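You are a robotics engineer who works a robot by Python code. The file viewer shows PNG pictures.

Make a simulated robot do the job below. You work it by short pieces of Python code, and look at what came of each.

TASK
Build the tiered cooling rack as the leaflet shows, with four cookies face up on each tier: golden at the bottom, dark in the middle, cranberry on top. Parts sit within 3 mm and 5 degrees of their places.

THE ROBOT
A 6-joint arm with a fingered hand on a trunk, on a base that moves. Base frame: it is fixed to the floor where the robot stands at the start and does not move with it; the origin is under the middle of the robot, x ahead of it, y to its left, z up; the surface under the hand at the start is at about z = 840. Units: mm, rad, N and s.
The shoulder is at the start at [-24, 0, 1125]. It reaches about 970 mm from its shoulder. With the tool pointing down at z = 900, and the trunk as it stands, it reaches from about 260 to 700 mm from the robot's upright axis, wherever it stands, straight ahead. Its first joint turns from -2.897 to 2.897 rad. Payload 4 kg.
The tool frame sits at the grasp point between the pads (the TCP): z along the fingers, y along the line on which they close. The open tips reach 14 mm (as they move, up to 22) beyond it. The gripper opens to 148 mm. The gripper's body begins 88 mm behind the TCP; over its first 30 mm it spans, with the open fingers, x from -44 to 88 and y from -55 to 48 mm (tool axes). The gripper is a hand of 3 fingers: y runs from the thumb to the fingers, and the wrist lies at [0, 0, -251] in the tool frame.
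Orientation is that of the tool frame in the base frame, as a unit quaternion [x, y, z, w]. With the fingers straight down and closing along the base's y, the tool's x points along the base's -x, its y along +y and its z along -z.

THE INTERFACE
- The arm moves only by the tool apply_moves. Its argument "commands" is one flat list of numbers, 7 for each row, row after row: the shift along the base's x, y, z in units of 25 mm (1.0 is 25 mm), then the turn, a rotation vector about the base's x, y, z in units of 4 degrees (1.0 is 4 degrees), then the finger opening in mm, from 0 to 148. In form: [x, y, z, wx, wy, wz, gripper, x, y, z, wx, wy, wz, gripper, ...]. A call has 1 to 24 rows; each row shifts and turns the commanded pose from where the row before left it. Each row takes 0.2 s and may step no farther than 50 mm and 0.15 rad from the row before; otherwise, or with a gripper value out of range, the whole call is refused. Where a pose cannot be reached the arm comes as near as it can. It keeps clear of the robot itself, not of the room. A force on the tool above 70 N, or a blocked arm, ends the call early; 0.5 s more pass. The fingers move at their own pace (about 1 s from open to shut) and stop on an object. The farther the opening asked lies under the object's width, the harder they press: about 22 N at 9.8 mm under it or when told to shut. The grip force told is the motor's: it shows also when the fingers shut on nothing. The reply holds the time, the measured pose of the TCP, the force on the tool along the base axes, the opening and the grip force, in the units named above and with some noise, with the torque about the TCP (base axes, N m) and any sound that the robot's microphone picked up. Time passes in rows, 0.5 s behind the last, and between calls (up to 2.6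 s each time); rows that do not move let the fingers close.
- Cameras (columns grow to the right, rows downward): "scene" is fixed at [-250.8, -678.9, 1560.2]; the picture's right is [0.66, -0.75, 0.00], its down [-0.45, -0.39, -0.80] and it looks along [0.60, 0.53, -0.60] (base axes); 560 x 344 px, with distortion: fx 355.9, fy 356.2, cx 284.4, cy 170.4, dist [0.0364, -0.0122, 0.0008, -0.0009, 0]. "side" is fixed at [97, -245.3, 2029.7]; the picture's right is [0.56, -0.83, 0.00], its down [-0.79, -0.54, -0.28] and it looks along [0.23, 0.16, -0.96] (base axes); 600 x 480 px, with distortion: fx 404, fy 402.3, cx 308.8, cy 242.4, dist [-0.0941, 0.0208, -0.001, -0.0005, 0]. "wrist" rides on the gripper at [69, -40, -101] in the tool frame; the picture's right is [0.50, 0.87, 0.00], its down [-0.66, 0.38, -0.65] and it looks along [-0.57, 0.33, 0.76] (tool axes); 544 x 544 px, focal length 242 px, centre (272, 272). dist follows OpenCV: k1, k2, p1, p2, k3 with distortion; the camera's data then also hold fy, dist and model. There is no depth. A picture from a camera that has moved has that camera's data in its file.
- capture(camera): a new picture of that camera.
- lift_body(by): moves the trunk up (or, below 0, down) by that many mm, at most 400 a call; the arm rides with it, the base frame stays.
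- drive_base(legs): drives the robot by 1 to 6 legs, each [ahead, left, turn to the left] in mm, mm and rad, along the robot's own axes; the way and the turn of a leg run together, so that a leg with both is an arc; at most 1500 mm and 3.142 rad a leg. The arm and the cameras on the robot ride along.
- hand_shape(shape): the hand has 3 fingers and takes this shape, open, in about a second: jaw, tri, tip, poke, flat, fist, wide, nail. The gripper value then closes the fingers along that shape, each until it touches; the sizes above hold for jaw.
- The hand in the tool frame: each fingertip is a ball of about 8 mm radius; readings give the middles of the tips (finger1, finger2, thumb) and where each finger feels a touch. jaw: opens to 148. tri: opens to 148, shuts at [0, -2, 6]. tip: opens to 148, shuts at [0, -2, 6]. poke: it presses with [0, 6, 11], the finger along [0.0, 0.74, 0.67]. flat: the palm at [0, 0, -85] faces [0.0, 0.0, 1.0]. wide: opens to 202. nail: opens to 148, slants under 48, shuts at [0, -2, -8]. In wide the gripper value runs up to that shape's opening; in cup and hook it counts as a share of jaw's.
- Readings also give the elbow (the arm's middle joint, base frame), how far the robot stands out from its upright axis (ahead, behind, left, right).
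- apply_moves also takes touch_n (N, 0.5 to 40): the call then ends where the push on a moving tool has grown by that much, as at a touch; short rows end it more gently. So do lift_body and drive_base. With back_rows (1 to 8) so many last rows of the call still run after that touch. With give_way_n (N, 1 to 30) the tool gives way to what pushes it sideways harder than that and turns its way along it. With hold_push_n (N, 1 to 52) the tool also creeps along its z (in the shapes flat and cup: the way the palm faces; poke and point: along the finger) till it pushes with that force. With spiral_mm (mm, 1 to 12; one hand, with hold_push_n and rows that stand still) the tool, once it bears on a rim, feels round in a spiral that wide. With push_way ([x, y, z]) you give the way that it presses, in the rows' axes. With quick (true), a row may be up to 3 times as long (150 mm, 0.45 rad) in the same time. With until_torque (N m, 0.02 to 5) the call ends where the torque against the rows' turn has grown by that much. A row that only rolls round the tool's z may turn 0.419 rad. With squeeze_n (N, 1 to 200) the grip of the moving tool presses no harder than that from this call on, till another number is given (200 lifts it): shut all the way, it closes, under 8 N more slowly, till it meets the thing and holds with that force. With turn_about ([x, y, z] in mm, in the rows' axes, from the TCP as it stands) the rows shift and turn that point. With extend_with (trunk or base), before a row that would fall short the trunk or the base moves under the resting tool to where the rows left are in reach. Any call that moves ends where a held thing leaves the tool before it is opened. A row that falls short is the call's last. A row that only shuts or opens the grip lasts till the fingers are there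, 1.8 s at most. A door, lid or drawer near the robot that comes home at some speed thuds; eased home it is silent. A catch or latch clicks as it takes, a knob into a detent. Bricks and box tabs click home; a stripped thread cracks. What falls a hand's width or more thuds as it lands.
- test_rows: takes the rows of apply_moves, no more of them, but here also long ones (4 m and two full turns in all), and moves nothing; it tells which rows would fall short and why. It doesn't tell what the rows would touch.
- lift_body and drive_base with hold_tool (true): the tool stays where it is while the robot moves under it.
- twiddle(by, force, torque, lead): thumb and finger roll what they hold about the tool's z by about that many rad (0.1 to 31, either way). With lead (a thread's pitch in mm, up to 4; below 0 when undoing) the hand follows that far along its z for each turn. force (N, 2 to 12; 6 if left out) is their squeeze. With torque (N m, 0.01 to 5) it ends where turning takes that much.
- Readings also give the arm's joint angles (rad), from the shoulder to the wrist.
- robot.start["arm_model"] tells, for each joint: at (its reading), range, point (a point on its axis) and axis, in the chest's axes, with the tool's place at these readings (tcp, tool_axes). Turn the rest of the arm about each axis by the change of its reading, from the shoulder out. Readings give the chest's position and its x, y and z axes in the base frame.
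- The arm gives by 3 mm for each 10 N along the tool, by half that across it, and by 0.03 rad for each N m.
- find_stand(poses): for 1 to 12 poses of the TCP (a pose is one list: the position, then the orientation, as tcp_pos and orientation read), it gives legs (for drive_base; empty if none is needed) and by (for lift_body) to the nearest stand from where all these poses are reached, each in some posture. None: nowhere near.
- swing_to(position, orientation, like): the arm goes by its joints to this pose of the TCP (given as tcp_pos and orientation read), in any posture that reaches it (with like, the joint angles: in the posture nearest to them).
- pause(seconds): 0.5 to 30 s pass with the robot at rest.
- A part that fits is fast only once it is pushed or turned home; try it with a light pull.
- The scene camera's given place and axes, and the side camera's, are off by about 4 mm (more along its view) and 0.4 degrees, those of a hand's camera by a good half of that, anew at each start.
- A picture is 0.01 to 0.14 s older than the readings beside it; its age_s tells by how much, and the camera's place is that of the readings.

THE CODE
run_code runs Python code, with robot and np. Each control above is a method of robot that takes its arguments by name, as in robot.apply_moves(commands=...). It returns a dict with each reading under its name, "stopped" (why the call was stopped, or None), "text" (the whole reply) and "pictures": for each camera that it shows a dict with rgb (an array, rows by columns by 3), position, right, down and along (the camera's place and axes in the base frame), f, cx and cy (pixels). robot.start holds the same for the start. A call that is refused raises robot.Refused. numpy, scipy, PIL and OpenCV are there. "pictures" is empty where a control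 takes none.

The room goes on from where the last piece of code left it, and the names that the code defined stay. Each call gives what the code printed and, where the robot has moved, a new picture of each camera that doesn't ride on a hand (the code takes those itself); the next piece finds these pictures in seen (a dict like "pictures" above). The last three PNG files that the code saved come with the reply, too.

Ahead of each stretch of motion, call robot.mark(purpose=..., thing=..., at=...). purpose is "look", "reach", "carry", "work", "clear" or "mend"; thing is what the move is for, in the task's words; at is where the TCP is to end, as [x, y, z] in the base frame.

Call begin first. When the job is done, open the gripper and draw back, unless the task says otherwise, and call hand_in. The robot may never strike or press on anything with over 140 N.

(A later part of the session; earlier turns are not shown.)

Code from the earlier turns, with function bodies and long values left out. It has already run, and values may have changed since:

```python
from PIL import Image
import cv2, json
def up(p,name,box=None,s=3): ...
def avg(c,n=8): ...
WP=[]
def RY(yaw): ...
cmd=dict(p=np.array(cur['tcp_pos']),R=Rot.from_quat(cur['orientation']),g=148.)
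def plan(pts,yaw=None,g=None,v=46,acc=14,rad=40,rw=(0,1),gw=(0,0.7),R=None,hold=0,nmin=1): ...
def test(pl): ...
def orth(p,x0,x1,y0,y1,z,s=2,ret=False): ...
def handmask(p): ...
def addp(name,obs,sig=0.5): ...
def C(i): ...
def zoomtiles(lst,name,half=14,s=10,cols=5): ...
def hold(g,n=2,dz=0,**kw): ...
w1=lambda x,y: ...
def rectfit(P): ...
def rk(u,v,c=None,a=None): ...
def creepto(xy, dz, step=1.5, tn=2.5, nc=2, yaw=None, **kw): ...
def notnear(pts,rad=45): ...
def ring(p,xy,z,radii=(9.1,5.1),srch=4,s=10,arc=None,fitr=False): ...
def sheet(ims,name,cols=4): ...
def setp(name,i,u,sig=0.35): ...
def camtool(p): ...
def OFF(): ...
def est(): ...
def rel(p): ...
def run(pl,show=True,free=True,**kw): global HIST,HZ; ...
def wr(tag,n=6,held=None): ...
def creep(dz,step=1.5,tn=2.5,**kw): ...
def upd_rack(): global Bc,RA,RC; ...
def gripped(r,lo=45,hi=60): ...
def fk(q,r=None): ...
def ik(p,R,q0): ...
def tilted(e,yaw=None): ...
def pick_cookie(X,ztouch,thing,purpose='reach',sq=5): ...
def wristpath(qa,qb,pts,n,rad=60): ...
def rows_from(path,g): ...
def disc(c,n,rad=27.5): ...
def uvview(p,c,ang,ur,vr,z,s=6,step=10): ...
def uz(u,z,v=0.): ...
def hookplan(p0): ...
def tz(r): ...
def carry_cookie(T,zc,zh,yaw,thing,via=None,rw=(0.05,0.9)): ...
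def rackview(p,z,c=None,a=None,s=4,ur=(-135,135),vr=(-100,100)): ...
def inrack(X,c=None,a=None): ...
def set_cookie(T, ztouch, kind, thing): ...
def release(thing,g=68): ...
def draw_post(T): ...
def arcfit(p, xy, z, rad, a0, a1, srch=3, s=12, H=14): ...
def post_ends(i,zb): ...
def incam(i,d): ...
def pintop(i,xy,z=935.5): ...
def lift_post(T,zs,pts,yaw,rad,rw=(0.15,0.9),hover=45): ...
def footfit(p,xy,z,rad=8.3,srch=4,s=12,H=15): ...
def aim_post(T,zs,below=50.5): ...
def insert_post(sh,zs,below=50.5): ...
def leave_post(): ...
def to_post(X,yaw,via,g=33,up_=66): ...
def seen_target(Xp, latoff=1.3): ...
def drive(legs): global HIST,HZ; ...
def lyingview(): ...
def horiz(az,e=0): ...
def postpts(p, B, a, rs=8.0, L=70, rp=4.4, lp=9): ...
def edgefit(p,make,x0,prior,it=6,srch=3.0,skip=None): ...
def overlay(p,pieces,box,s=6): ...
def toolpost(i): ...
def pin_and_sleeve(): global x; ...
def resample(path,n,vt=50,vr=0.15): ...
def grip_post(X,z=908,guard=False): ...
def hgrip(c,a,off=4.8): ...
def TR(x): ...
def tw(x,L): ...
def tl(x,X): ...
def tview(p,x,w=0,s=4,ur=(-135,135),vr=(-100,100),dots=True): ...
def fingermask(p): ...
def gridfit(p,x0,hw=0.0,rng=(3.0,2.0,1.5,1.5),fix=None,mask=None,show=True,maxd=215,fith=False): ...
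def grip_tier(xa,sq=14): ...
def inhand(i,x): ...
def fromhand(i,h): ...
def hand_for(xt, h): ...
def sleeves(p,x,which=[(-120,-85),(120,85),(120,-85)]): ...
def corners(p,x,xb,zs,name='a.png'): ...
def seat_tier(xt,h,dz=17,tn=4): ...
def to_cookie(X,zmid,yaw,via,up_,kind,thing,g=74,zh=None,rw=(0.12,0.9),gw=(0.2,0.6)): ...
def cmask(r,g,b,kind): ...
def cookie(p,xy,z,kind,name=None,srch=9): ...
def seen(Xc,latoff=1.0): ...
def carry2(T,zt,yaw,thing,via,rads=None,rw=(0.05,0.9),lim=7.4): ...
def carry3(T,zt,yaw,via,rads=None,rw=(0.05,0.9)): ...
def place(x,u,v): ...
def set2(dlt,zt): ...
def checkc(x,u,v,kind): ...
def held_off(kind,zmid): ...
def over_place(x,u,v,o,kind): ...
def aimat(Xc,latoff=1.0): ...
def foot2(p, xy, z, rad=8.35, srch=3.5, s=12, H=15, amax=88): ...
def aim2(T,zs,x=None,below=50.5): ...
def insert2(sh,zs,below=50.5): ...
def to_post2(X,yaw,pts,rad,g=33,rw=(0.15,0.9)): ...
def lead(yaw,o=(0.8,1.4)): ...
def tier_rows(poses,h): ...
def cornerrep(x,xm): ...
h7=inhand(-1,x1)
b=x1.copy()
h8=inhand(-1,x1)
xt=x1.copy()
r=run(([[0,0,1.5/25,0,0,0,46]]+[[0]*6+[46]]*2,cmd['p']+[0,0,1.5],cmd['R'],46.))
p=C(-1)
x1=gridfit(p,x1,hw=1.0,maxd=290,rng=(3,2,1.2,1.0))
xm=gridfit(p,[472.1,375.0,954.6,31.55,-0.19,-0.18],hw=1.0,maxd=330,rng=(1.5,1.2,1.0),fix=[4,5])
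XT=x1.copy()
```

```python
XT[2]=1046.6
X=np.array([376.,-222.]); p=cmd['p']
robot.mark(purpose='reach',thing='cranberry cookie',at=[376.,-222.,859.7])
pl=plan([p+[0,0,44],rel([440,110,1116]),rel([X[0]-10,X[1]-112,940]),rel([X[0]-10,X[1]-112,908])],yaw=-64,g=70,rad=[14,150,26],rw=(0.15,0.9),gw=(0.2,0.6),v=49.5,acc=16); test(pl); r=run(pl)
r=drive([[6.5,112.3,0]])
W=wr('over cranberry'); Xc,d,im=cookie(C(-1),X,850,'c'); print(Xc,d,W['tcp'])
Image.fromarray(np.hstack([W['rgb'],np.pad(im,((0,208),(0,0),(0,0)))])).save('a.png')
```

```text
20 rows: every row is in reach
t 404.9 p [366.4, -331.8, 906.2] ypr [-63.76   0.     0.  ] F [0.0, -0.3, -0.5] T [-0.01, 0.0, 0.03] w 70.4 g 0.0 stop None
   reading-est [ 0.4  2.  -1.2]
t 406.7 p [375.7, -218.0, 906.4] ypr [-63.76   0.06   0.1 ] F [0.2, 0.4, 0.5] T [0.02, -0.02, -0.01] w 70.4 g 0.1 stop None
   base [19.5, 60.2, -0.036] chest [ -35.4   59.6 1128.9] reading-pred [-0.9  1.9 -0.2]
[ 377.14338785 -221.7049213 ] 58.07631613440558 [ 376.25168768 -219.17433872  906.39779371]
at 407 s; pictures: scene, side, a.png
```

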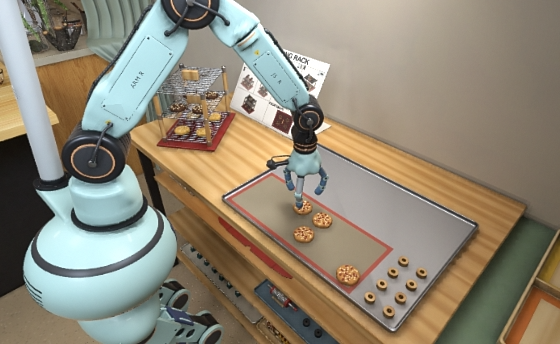

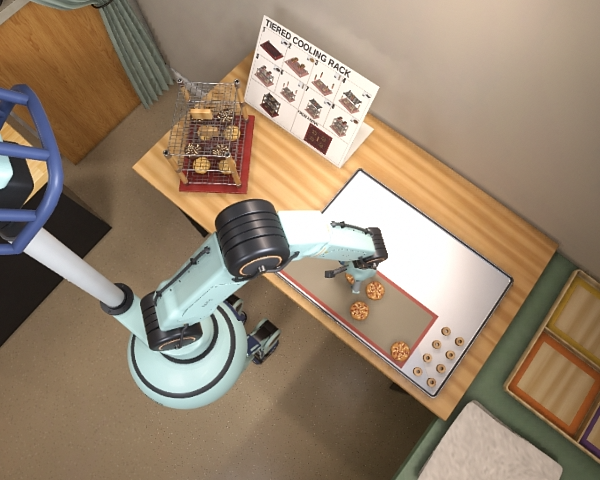

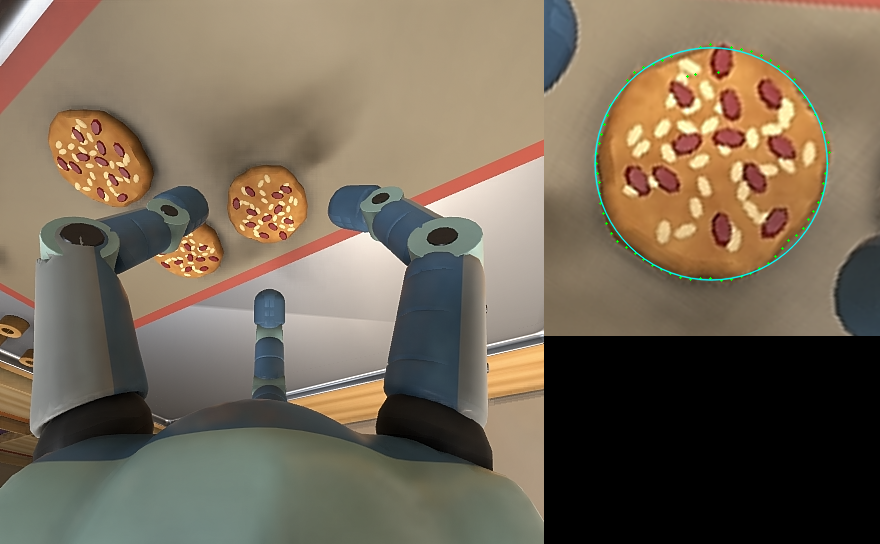

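```python
ZT=1064.2
r=pick_cookie(aimat(Xc),859.7,'cranberry cookie'); o,im=held_off('c',850)
T=place(XT,-60,42); T=T-RY(-63.5).apply(o)[:2]
r=carry2(T,ZT,-63.5,'cranberry cookie',[[378,-205,905],[390,130,1091],[T[0],T[1]-6,1091]],rads=[30,70,12])
dlt=over_place(XT,-60,42,o,'c')
```

```text
t 409.4 p [377.0, -221.3, 860.2] ypr [-63.76   0.06   0.1 ] F [-0.2, -0.5, 1.6] T [0.02, 0.0, 0.01] w 70.4 g 0.0 stop stopped in row 5: the force on the tool changed by as much as was asked; the commanded pose now lies on the row's line, as far along as the tool got
t 410.5 p [375.3, -222.1, 860.2] ypr [-63.76   0.06   0.1 ] F [-0.6, 0.3, 0.1] T [0.04, 0.01, 0.05] w 51.8 g 5.0 stop None
   ['touch: [[24.5, 14.8, 7.2], [-24.2, 15.2, 6.8], [-0.1, -27.4, 6.2]]']
   tips [[29.6, 17.5, 6.0], [-29.3, 16.9, 5.0], [-0.6, -32.9, 5.9]]
   held offset [-0.2  1.2] 58.6
   touch z [7.2 6.8 6.2] [5.9 6.8 6.4] 52.2
19 rows: every row is in reach
t 415.5 p [396.5, 378.3, 1076.3] ypr [-63.44   0.04  -0.16] F [0.2, 0.4, -0.8] T [0.0, 0.03, -0.01] w 52.2 g 5.0 stop None
   reading-est [-1.  -0.3 -1.3]
   ['touch: [[23.8, 13.6, 5.9], [-23.5, 15.7, 5.8], [-0.6, -26.0, 6.1]]']
   grid [ 472.09  374.61 1046.86   31.46   -0.1     0.01    1.  ] n 128 med 0.24 sd [0.18 0.16 0.23 0.08 0.09 0.15]
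   seen-held [-0.1  0.2] 58.5
   shift [1.3 0.3]
at 416 s; pictures: scene, side, a.png
```

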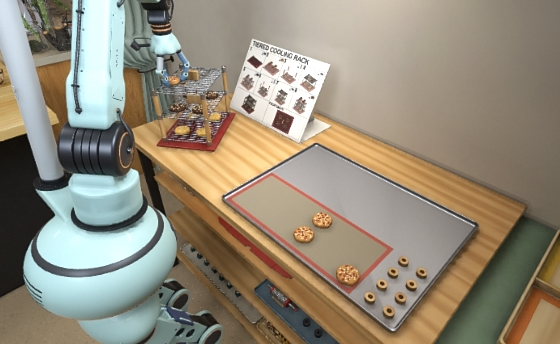

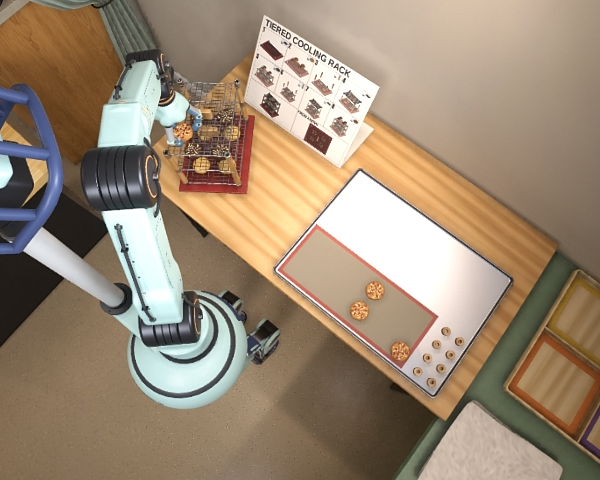

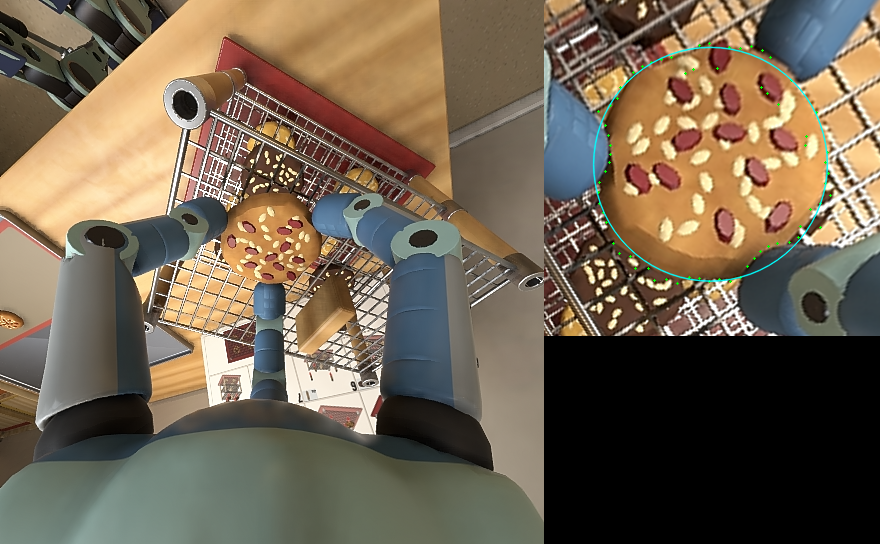

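```python
r=set2(dlt,ZT); release('cranberry cookie'); checkc(XT,-60,42,'c')
Xc=to_cookie(np.array([371.,-295.]),850,-22,[[388,140,1098]],33,'c','cranberry cookie',g=70,rw=(0.25,0.9))
```

```text
t 417.9 p [400.0, 378.5, 1064.4] ypr [-63.34   0.04  -0.16] F [0.4, 0.2, 0.6] T [0.05, 0.01, -0.03] w 51.8 g 5.4 stop stopped in row 6: the force on the tool changed by as much as was asked; the commanded pose now lies on the row's line, as far along as the tool got
   grid [ 471.31  374.98 1046.99   31.66   -0.13    0.22    1.  ] n 136 med 0.27 sd [0.19 0.2  0.27 0.11 0.09 0.18]
   cookie at [-57.6  41.2] 59.9
18 rows: every row is in reach
t 423.0 p [371.5, -292.2, 895.9] ypr [-21.79  -0.11   0.02] F [-0.3, -0.1, 0.6] T [0.01, 0.01, 0.0] w 70.0 g 0.1 stop None
   reading-est [ 0.4  2.4 -0.6]
   cookie [ 370.5 -295. ] d 58.1 off [-0.5 -0. ]
at 423 s; pictures: scene, side, b.png, a.png
```

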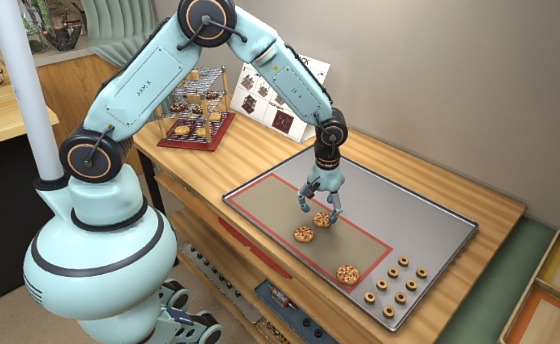

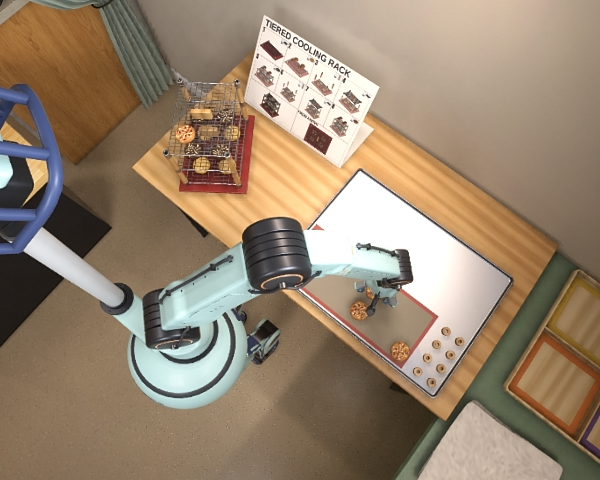

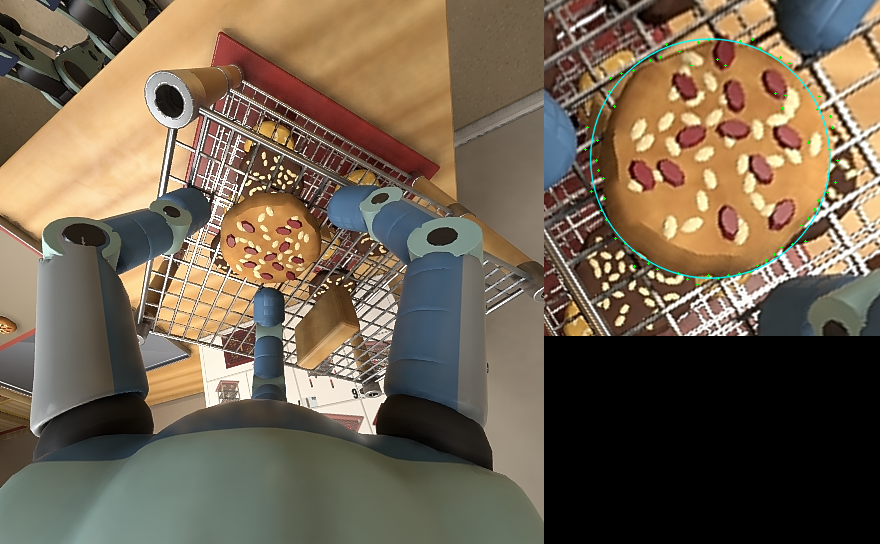

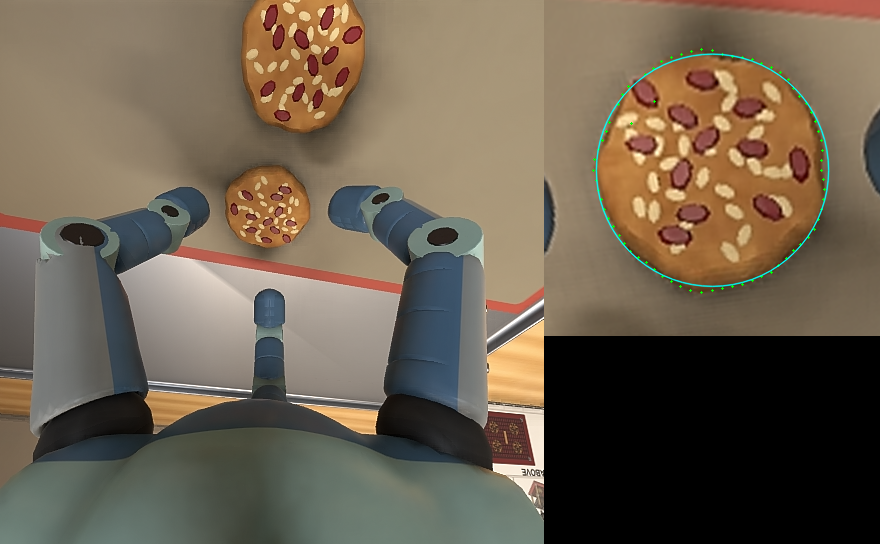

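```python
def match(ia,Xa,za,ib,x,u,v,top=10.5):
    # cookie seen clean in picture ia (centre Xa, lying on height za), sought in picture ib on the tier x
    s=4; A=orth(C(ia),Xa[0]-21,Xa[0]+21,Xa[1]-21,Xa[1]+21,za+top,s); T=place(x,u,v); zb=tw(x,[u,v,2+top])[2]
    B=orth(C(ib),T[0]-30,T[0]+30,T[1]-30,T[1]+30,zb,s); m=np.zeros(A.shape[:2],np.uint8); cv2.circle(m,(84,84),82,1,-1)
    f=lambda I:(lambda g:g-cv2.GaussianBlur(g,(0,0),8))(np.log(I.astype(np.float32)+20))
    A=f(A); B=f(B); best=None
    for ang in np.arange(-180,180,2.):
        Ar=cv2.warpAffine(A,cv2.getRotationMatrix2D((84,84),ang,1),(168,168))*m[...,None]
        R_=cv2.matchTemplate(B,Ar,cv2.TM_CCORR_NORMED); _,mx,_,loc=cv2.minMaxLoc(R_)
        if best is None or mx>best[0]: best=(mx,ang,loc)
    mx,ang,loc=best; X=T+np.array([36-loc[1],36-loc[0]])/s
    return tl(x,np.r_[X,zb])[:2].round(1),round(mx,2),ang
idx=lambda tag:[i for i,w in enumerate(WP) if w['tag'].startswith(tag)]
ia=idx('over cranberry')[0]; ib=idx('cookie set')[-1]
Xa,_,_=cookie(C(ia),[377,-222],849.6,'c'); xs=gridfit(C(ib),XT,hw=1.0,maxd=290,rng=(2,1.2,1.0))
print(match(ia,Xa,844.1,ib,xs,-60,42))
Image.fromarray(tview(C(ib),xs,w=7.5,s=8,ur=(-100,-20),vr=(2,82),dots=False)).save('a.png')
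```

```text
grid [ 471.31  374.98 1046.99   31.66   -0.13    0.22    1.  ] n 136 med 0.27 sd [0.19 0.2  0.27 0.11 0.09 0.18]
(array([-58.3,  40.4]), 0.76, np.float64(2.0))
at 423 s; pictures: a.png
```

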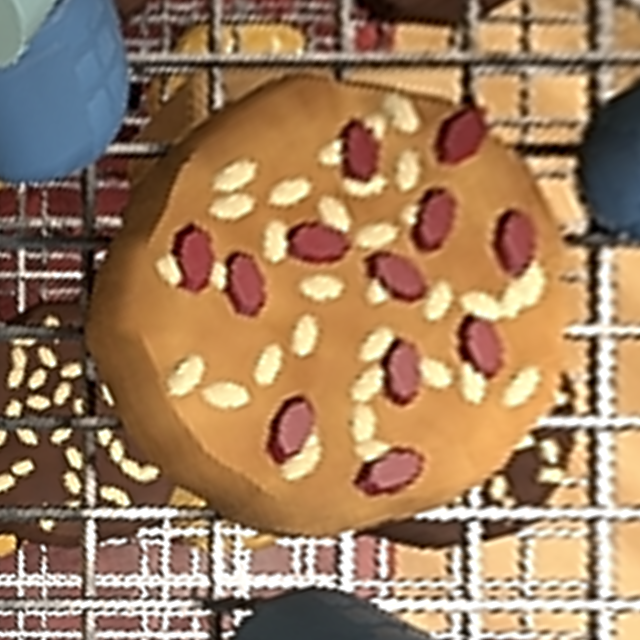

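```python
REF={(-60,42):(ia,Xa,844.1)}
REF[(60,42)]=(len(WP)-1,Xc.copy(),844.1)
r=pick_cookie(aimat(Xc),859.7,'cranberry cookie'); o,im=held_off('c',850)
T=place(XT,60,42); T=T-RY(6.5).apply(o)[:2]
r=carry2(T,ZT,6.5,'cranberry cookie',[[372,-278,905],[440,130,1111],[T[0]-2,T[1]-6,1111]],rads=[30,80,14])
dlt=over_place(XT,60,42,o,'c')
```

```text
t 425.9 p [371.1, -297.6, 860.7] ypr [-21.79  -0.09   0.13] F [0.4, -0.3, 2.5] T [0.04, -0.03, 0.0] w 69.2 g 0.0 stop stopped in row 6: the force on the tool changed by as much as was asked; the commanded pose now lies on the row's line, as far along as the tool got
t 426.9 p [370.8, -298.0, 860.1] ypr [-21.79  -0.11   0.02] F [-0.7, 0.0, 0.3] T [0.0, -0.05, -0.01] w 53.4 g 5.1 stop None
   ['touch: [[24.5, 15.6, 6.4], [-23.9, 15.1, 6.3], [-0.4, -27.5, 5.3]]']
   tips [[30.1, 17.2, 5.3], [-29.2, 16.7, 6.2], [0.4, -32.9, 5.3]]
   held offset [-1.   1.2] 59.1
   touch z [6.4 6.3 5.3] [5.2 6.2 6.3] 53.5
23 rows: every row is in reach
t 432.7 p [499.9, 441.2, 1079.3] ypr [6.42 0.1  0.24] F [0.3, -0.2, 0.0] T [-0.01, 0.0, 0.0] w 52.8 g 5.2 stop None
   reading-est [-0.2  0.5  0.7]
   ['touch: [[22.5, 15.6, 4.8], [-24.2, 14.4, 6.3], [0.0, -26.5, 5.4]]']
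   grid [ 472.39  374.21 1046.11   31.56   -0.09    0.47    1.  ] n 111 med 0.25 sd [0.14 0.13 0.41 0.09 0.27 0.26]
   seen-held [-0.4 -0.7] 59.4
   shift [ 0.7 -0.7]
at 433 s; pictures: scene, side, a.png
```

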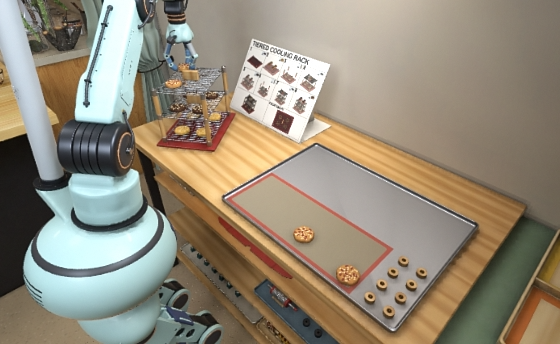

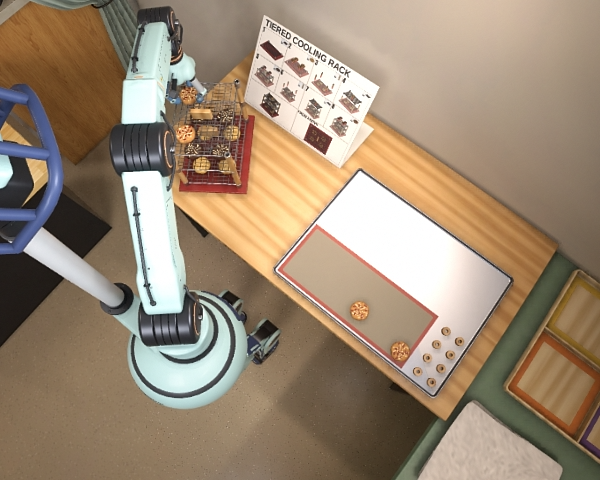

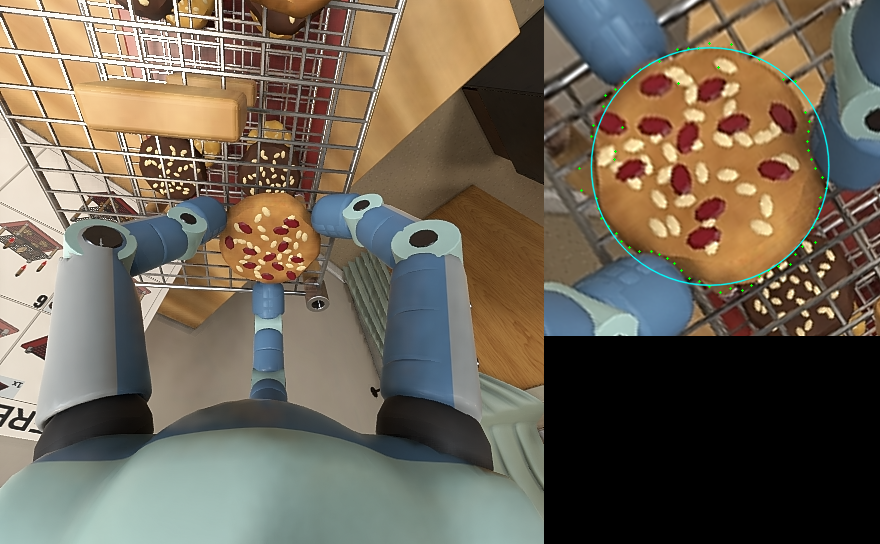

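```python
def verify(u,v,x=None):
    x=XT if x is None else x
    W=wr('cookie down',n=8); xs=gridfit(C(-1),x,hw=1.0,maxd=290,rng=(2,1.2,1.0)); m=match(*REF[(u,v)],len(WP)-1,xs,u,v); e=m[0]-[u,v]; print('   match',m,'err',e.round(1))
    Image.fromarray(tview(C(-1),xs,w=7.5,s=6,ur=(u-40,u+40),vr=(v-40,v+40),dots=False)).save('b.png'); return e
r=set2(dlt,ZT); e=verify(60,42)
if np.linalg.norm(e)<2:
    release('cranberry cookie'); W=wr('cookie set',n=8)
    Xc=to_cookie(np.array([293.,-290.]),850,-3,[[420,140,1111]],48,'c','cranberry cookie',g=70,rw=(0.25,0.9))
```

```text
t 435.2 p [500.4, 440.2, 1064.2] ypr [6.42 0.11 0.12] F [-0.3, -0.8, 1.0] T [-0.02, 0.0, 0.01] w 52.0 g 5.0 stop stopped in row 5: the force on the tool changed by as much as was asked; the commanded pose now lies on the row's line, as far along as the tool got
   grid [ 471.68  374.71 1046.68   31.49    0.02   -0.      1.  ] n 95 med 0.21 sd [0.13 0.14 0.29 0.09 0.22 0.21]
   match (array([60.2, 41. ]), 0.72, np.float64(28.0)) err [ 0.2 -1. ]
21 rows: every row is in reach
t 441.2 p [293.1, -289.9, 897.5] ypr [-2.75 -0.12 -0.11] F [-0.5, 0.8, 0.9] T [0.0, 0.0, -0.02] w 69.5 g 0.0 stop None
   reading-est [0.1 0.1 0.2]
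   cookie [ 294.9 -288.3] d 58.1 off [1.9 1.7]
at 441 s; pictures: scene, side, b.png, a.png
```

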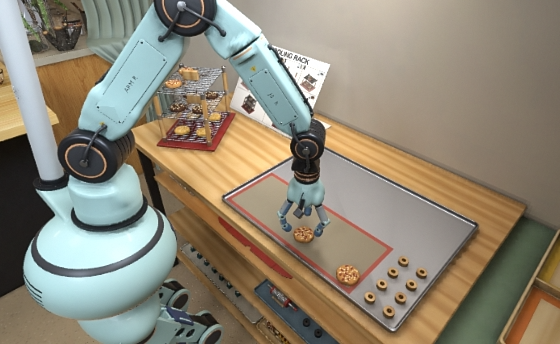

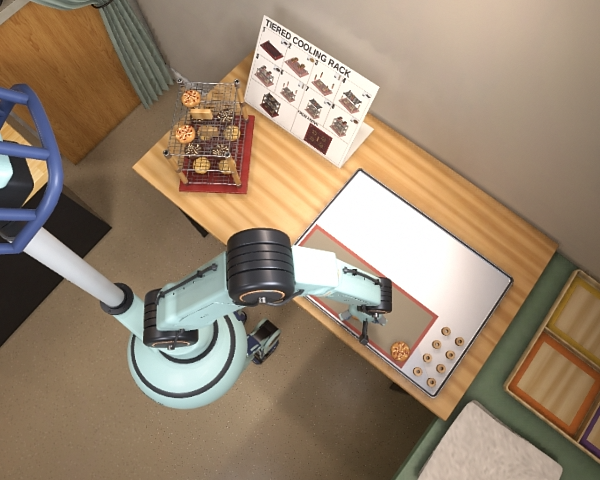

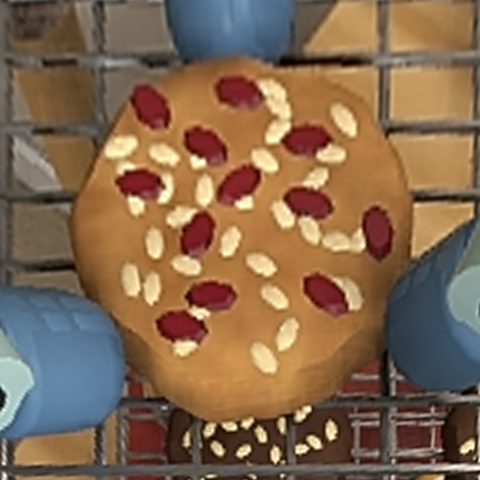

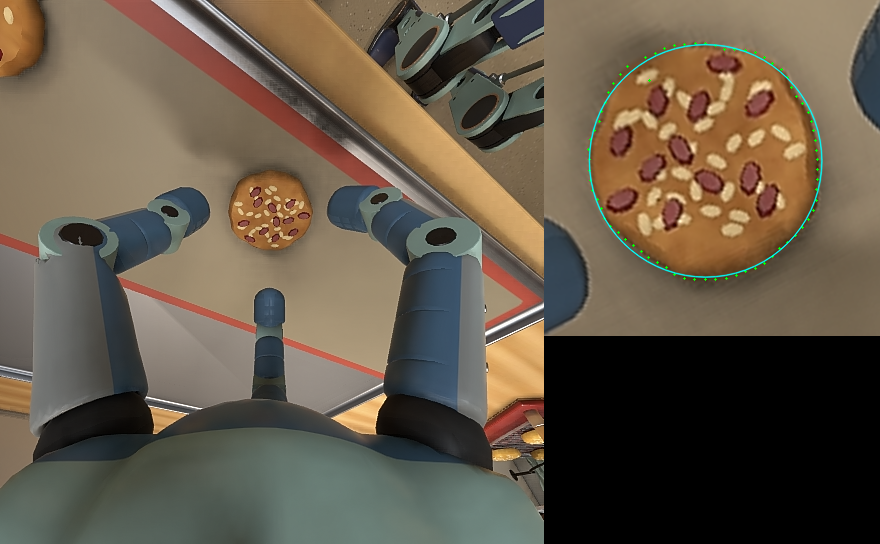

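```python
REF[(60,-42)]=(len(WP)-1,Xc.copy(),844.1)
r=pick_cookie(aimat(Xc),859.7,'cranberry cookie'); o,im=held_off('c',850)
T=place(XT,60,-42); T=T-RY(-3.5).apply(o)[:2]
r=carry2(T,ZT,-3.5,'cranberry cookie',[[300,-275,905],[495,140,1091],[T[0]-1,T[1]-8,1091]],rads=[30,100,12])
dlt=over_place(XT,60,-42,o,'c')
```

```text
t 443.8 p [296.0, -289.4, 860.6] ypr [-2.75 -0.12 -0.23] F [0.3, 0.3, 0.4] T [0.03, -0.01, 0.0] w 70.4 g 0.1 stop stopped in row 5: the force on the tool changed by as much as was asked; the commanded pose now lies on the row's line, as far along as the tool got
t 444.7 p [296.0, -289.3, 860.7] ypr [-2.75 -0.12 -0.23] F [-0.8, 0.2, 0.7] T [0.0, 0.01, -0.03] w 52.5 g 4.6 stop None
   ['touch: [[23.9, 15.0, 5.1], [-25.0, 12.1, 6.6], [-0.7, -26.8, 5.9]]']
   tips [[30.0, 17.4, 5.8], [-30.0, 17.6, 6.0], [-0.2, -33.4, 6.1]]
   held offset [-0.4  1. ] 59.1
   touch z [5.1 6.6 5.9] [6.1 6.  6.2] 52.4
22 rows: every row is in reach
t 450.2 p [544.4, 371.8, 1077.8] ypr [-3.44 -0.11  0.12] F [-0.1, -0.5, -0.6] T [0.0, 0.0, 0.04] w 52.4 g 4.9 stop None
   reading-est [-0.1  2.1 -0.3]
   ['touch: [[23.9, 13.8, 6.0], [-25.0, 12.9, 5.9], [-1.1, -28.0, 7.1]]']
   grid [ 471.71  373.96 1045.66   31.53   -0.42   -0.02    1.  ] n 91 med 0.25 sd [0.12 0.15 0.29 0.09 0.21 0.28]
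   seen-held [-1.2  0.7] 59.4
   shift [ 0.5 -2.4]
at 450 s; pictures: scene, side, a.png
```

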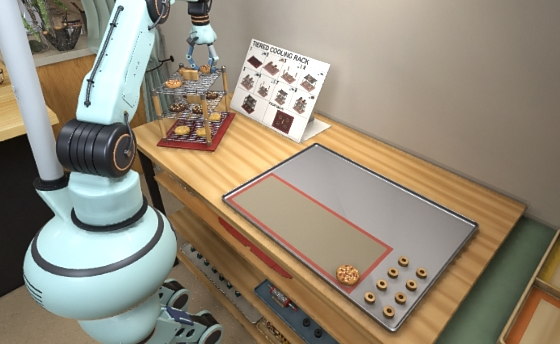

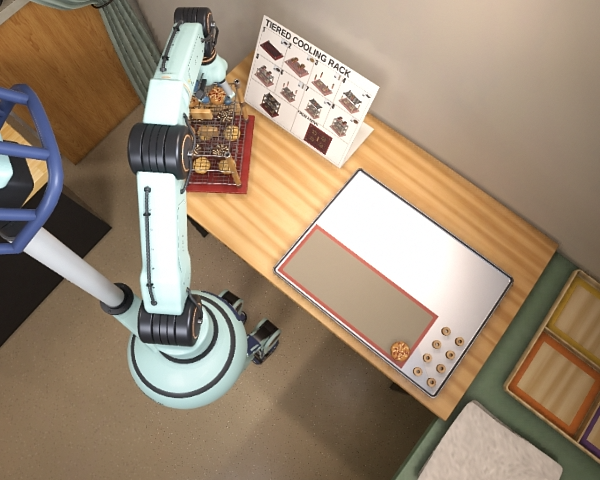

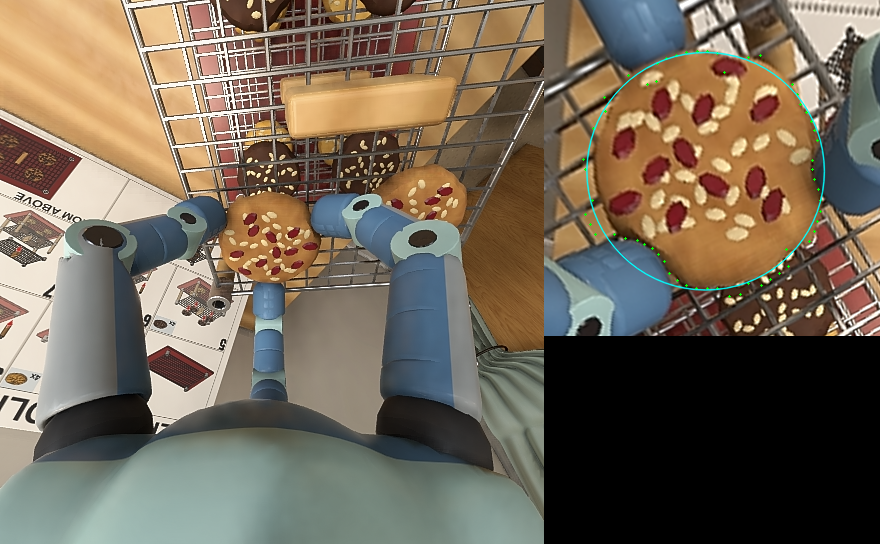

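```python
r=set2(np.array([0.1,-2.0]),ZT); e=verify(60,-42)
if np.linalg.norm(e)<2:
    release('cranberry cookie'); W=wr('cookie set',n=8)
    Xc=to_cookie(np.array([260.,-448.]),850,-35,[[475,130,1108]],46,'c','cranberry cookie',g=70,rw=(0.25,0.9))
```

```text
t 452.8 p [543.3, 367.0, 1064.1] ypr [-3.44 -0.23  0.12] F [-0.4, -0.4, 1.0] T [-0.04, -0.01, -0.01] w 52.2 g 5.4 stop stopped in row 5: the force on the tool changed by as much as was asked; the commanded pose now lies on the row's line, as far along as the tool got
   grid [ 471.43  374.66 1045.49   31.42   -0.35    0.15    1.  ] n 92 med 0.2 sd [0.1  0.14 0.26 0.07 0.17 0.17]
   match (array([ 59.2, -43.5]), 0.7, np.float64(0.0)) err [-0.8 -1.5]
22 rows: every row is in reach
t 459.0 p [258.8, -447.4, 898.7] ypr [-34.55  -0.03  -0.11] F [0.5, -0.1, 0.1] T [0.01, 0.01, -0.03] w 70.1 g 0.1 stop None
   reading-est [-1.1  0.5  0.9]
   cookie [ 262.8 -448.4] d 58.2 off [ 2.8 -0.4]
at 459 s; pictures: scene, side, b.png, a.png
```

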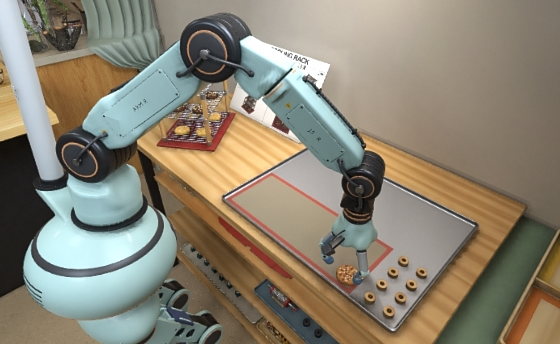

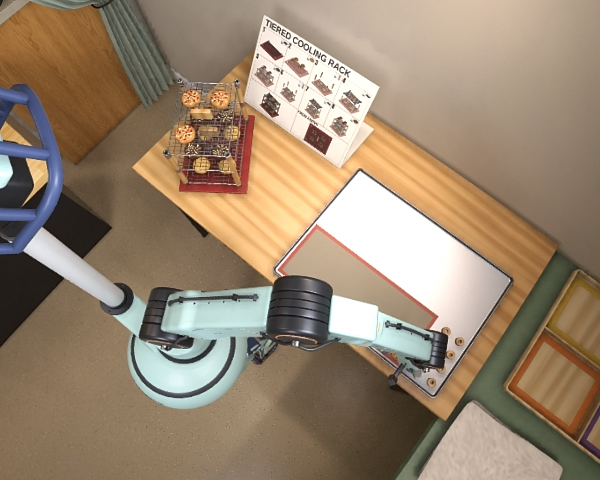

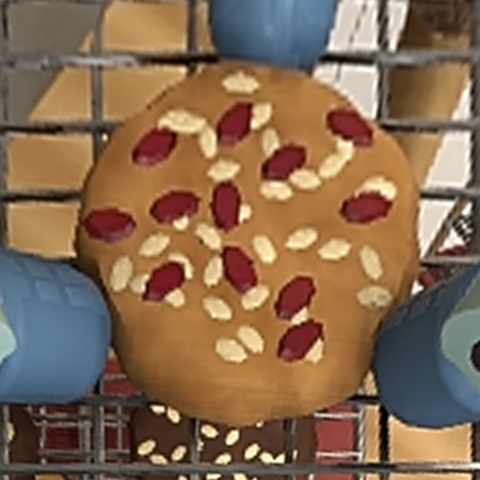

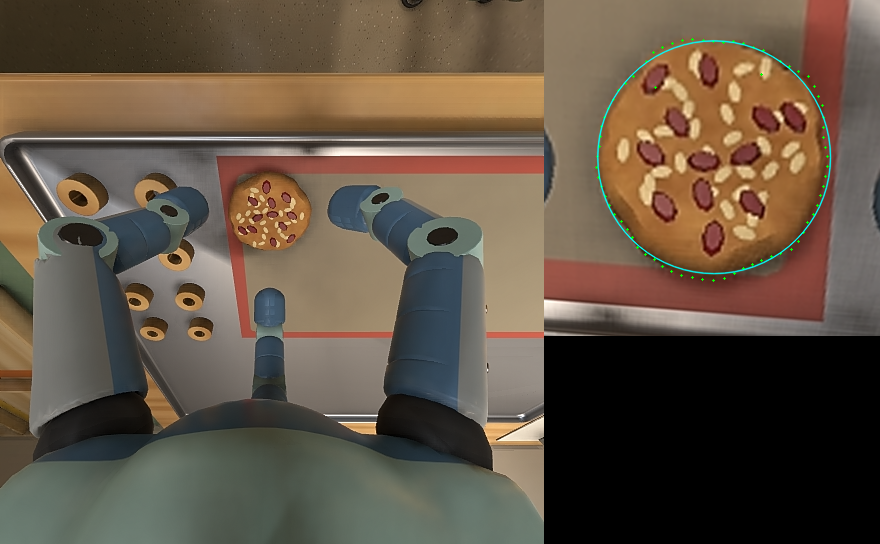

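```python
REF[(-60,-42)]=(len(WP)-1,Xc.copy(),844.1)
r=pick_cookie(aimat(Xc),859.7,'cranberry cookie'); o,im=held_off('c',850)
T=place(XT,-60,-42); T=T-RY(-53.5).apply(o)[:2]
r=carry2(T,ZT,-53.5,'cranberry cookie',[[268,-435,900],[415,130,1091],[T[0]-1,T[1]-8,1091]],rads=[25,80,12])
dlt=over_place(XT,-60,-42,o,'c')
```

```text
t 461.8 p [264.8, -449.3, 858.6] ypr [-34.55  -0.18  -0.18] F [-0.3, 0.7, 0.3] T [-0.02, -0.01, -0.01] w 70.3 g 0.0 stop stopped in row 5: the force on the tool changed by as much as was asked; the commanded pose now lies on the row's line, as far along as the tool got
t 462.8 p [264.7, -449.3, 858.8] ypr [-34.55  -0.07  -0.22] F [0.6, 0.1, 0.6] T [-0.03, -0.04, 0.02] w 50.7 g 5.0 stop None
   ['touch: [[24.1, 13.6, 6.3], [-25.3, 13.9, 6.6], [-1.3, -27.0, 6.0]]']
   tips [[29.4, 16.6, 6.1], [-28.9, 16.9, 4.9], [-0.5, -32.9, 6.0]]
   held offset [0.1 0.4] 58.1
   touch z [6.3 6.6 6. ] [6.7 5.7 5.7] 51.5
23 rows: every row is in reach
t 468.5 p [443.4, 306.9, 1077.9] ypr [-53.49   0.05  -0.15] F [0.1, 0.3, -0.1] T [0.02, -0.02, 0.02] w 50.5 g 5.3 stop None
   reading-est [ 0.7 -0.3 -0.2]
   ['touch: [[24.0, 12.9, 6.7], [-24.8, 13.4, 7.1], [-0.8, -27.6, 6.4]]']
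   grid [ 471.65  374.67 1046.94   31.61   -0.18    0.19    1.  ] n 95 med 0.34 sd [0.27 0.17 0.32 0.13 0.19 0.22]
   seen-held [ 0.3 -0.5] 58.1
   shift [-0.9  0.6]
at 469 s; pictures: scene, side, a.png
```

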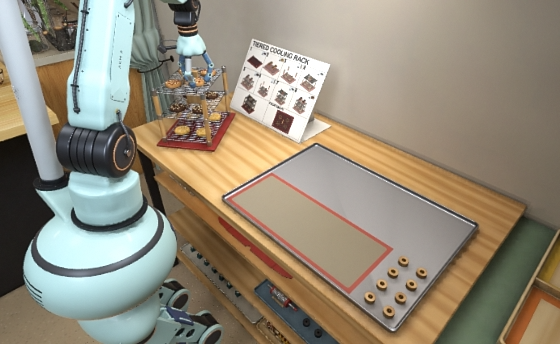

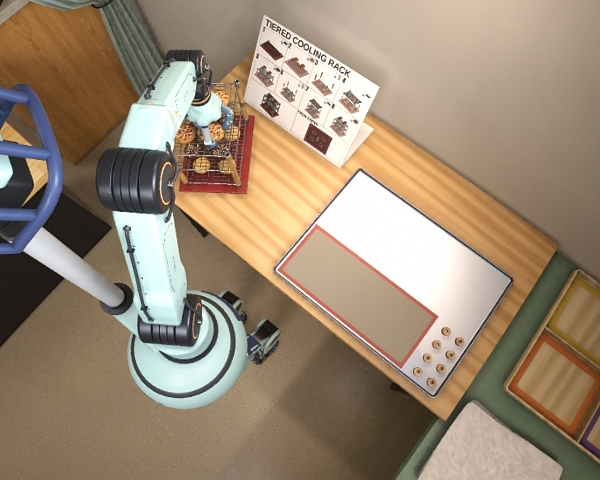

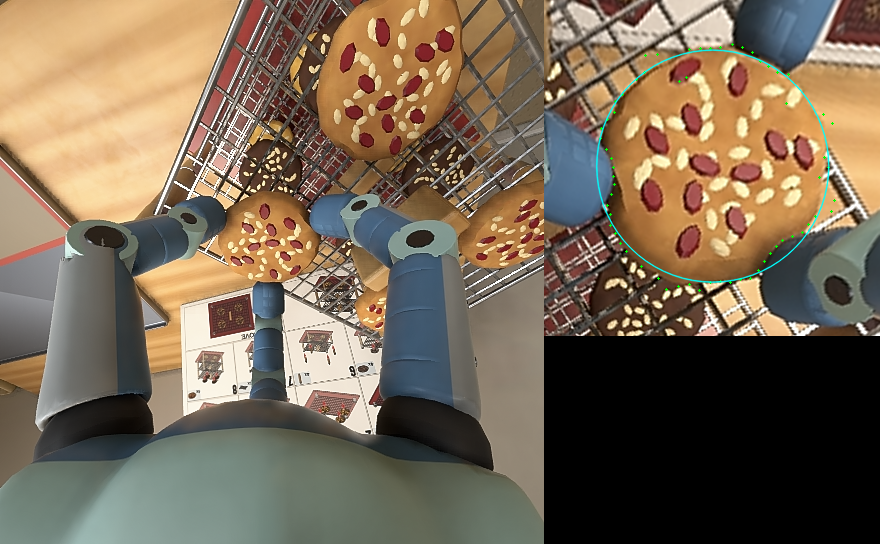

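```python
ih=len(WP)-1
r=set2(dlt,ZT); e=verify(-60,-42)
for i in (ih,len(WP)-1):
    xs=gridfit(C(i),XT,hw=1.0,maxd=290,rng=(2,1.2,1.0)); print('   first cranberry',match(*REF[(-60,42)],i,xs,-60,42))
i=ih; xs=gridfit(C(i),XT,hw=1.0,maxd=290,rng=(2,1.2,1.0),show=False)
im=tview(C(i),xs,w=7.5,s=8,ur=(-100,-20),vr=(2,82),dots=False); cv2.circle(im,(320,320),228,(0,255,0),1); Image.fromarray(im).save('a.png')
```

```text
t 470.9 p [440.7, 306.5, 1065.4] ypr [-53.39   0.     0.  ] F [-0.4, 0.0, 0.5] T [0.01, 0.04, -0.03] w 50.4 g 5.4 stop stopped in row 5: the force on the tool changed by as much as was asked; the commanded pose now lies on the row's line, as far along as the tool got
   grid [ 471.58  375.08 1046.85   31.55    0.19   -0.02    1.  ] n 91 med 0.32 sd [0.23 0.17 0.29 0.16 0.38 0.24]
   match (array([-60.7, -43.1]), 0.76, np.float64(-18.0)) err [-0.7 -1.1]
   grid [ 471.65  374.67 1046.94   31.61   -0.18    0.19    1.  ] n 95 med 0.34 sd [0.27 0.17 0.32 0.13 0.19 0.22]
   first cranberry (array([-58.3,  41.9]), 0.65, np.float64(2.0))
   grid [ 471.58  375.08 1046.85   31.55    0.19   -0.02    1.  ] n 91 med 0.32 sd [0.23 0.17 0.29 0.16 0.38 0.24]
   first cranberry (array([-58.4,  41.8]), 0.63, np.float64(2.0))
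at 471 s; pictures: scene, side, b.png, a.png
```

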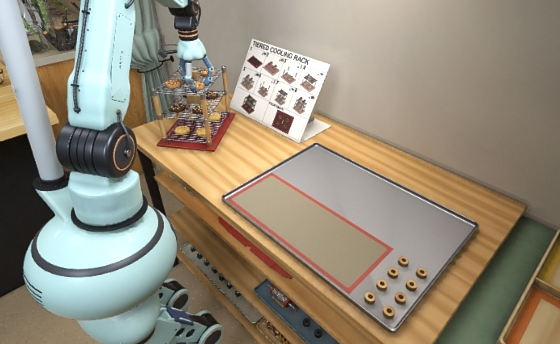

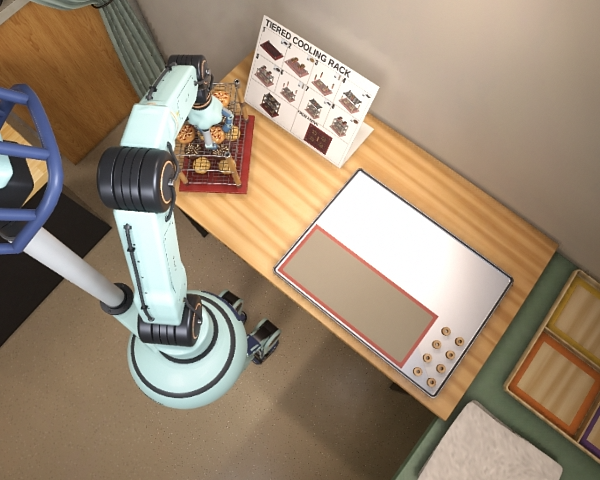

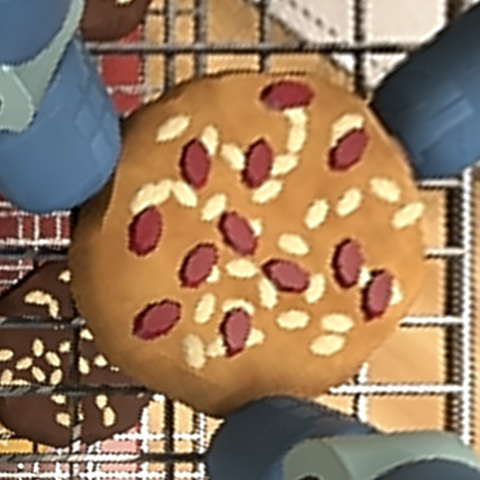

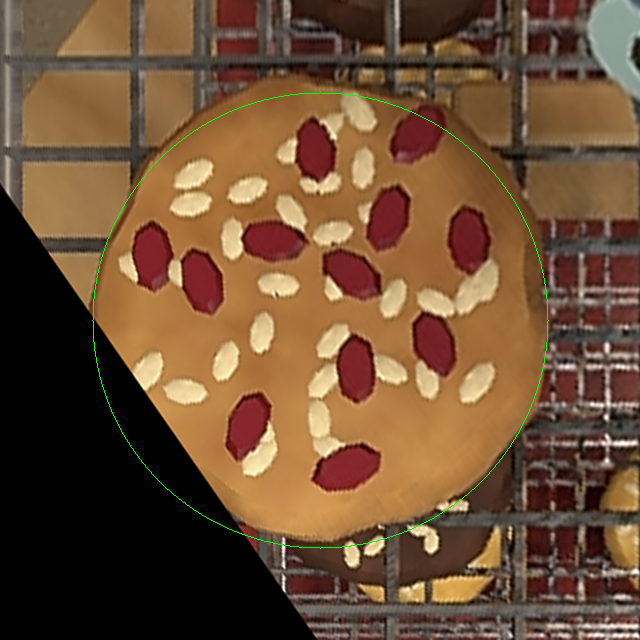

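```python
release('cranberry cookie'); W=wr('cookie set',n=8); xs=gridfit(C(-1),XT,hw=1.0,maxd=290,rng=(2,1.2,1.0)); print(match(*REF[(-60,-42)],len(WP)-1,xs,-60,-42))
robot.mark(purpose='clear',thing='cooling rack',at=[360.,-40.,1150.])
p=cmd['p']; pl=plan([p+[0,0,55],rel([360,-40,1150])],g=100,rad=[25],gw=(0.25,0.9),v=45,acc=14); test(pl); r=run(pl)
S=avg('side',12); S2=avg('scene',12); up(S,'a.png',(140,60,280,210),7); up(S2,'b.png',(140,45,260,160),8)
```

```text
grid [ 471.58  375.06 1046.89   31.55    0.15   -0.08    1.  ] n 97 med 0.31 sd [0.23 0.15 0.25 0.13 0.15 0.19]
(array([-60.7, -43.1]), 0.77, np.float64(-18.0))
12 rows: every row is in reach
t 475.0 p [358.5, -41.4, 1150.9] ypr [-53.39   0.15   0.05] F [-0.5, 0.5, 0.7] T [0.01, -0.03, 0.01] w 98.0 g 0.0 stop None
   reading-est [-1.3 -1.4  0.5]
at 475 s; pictures: scene, side, a.png, b.png
```

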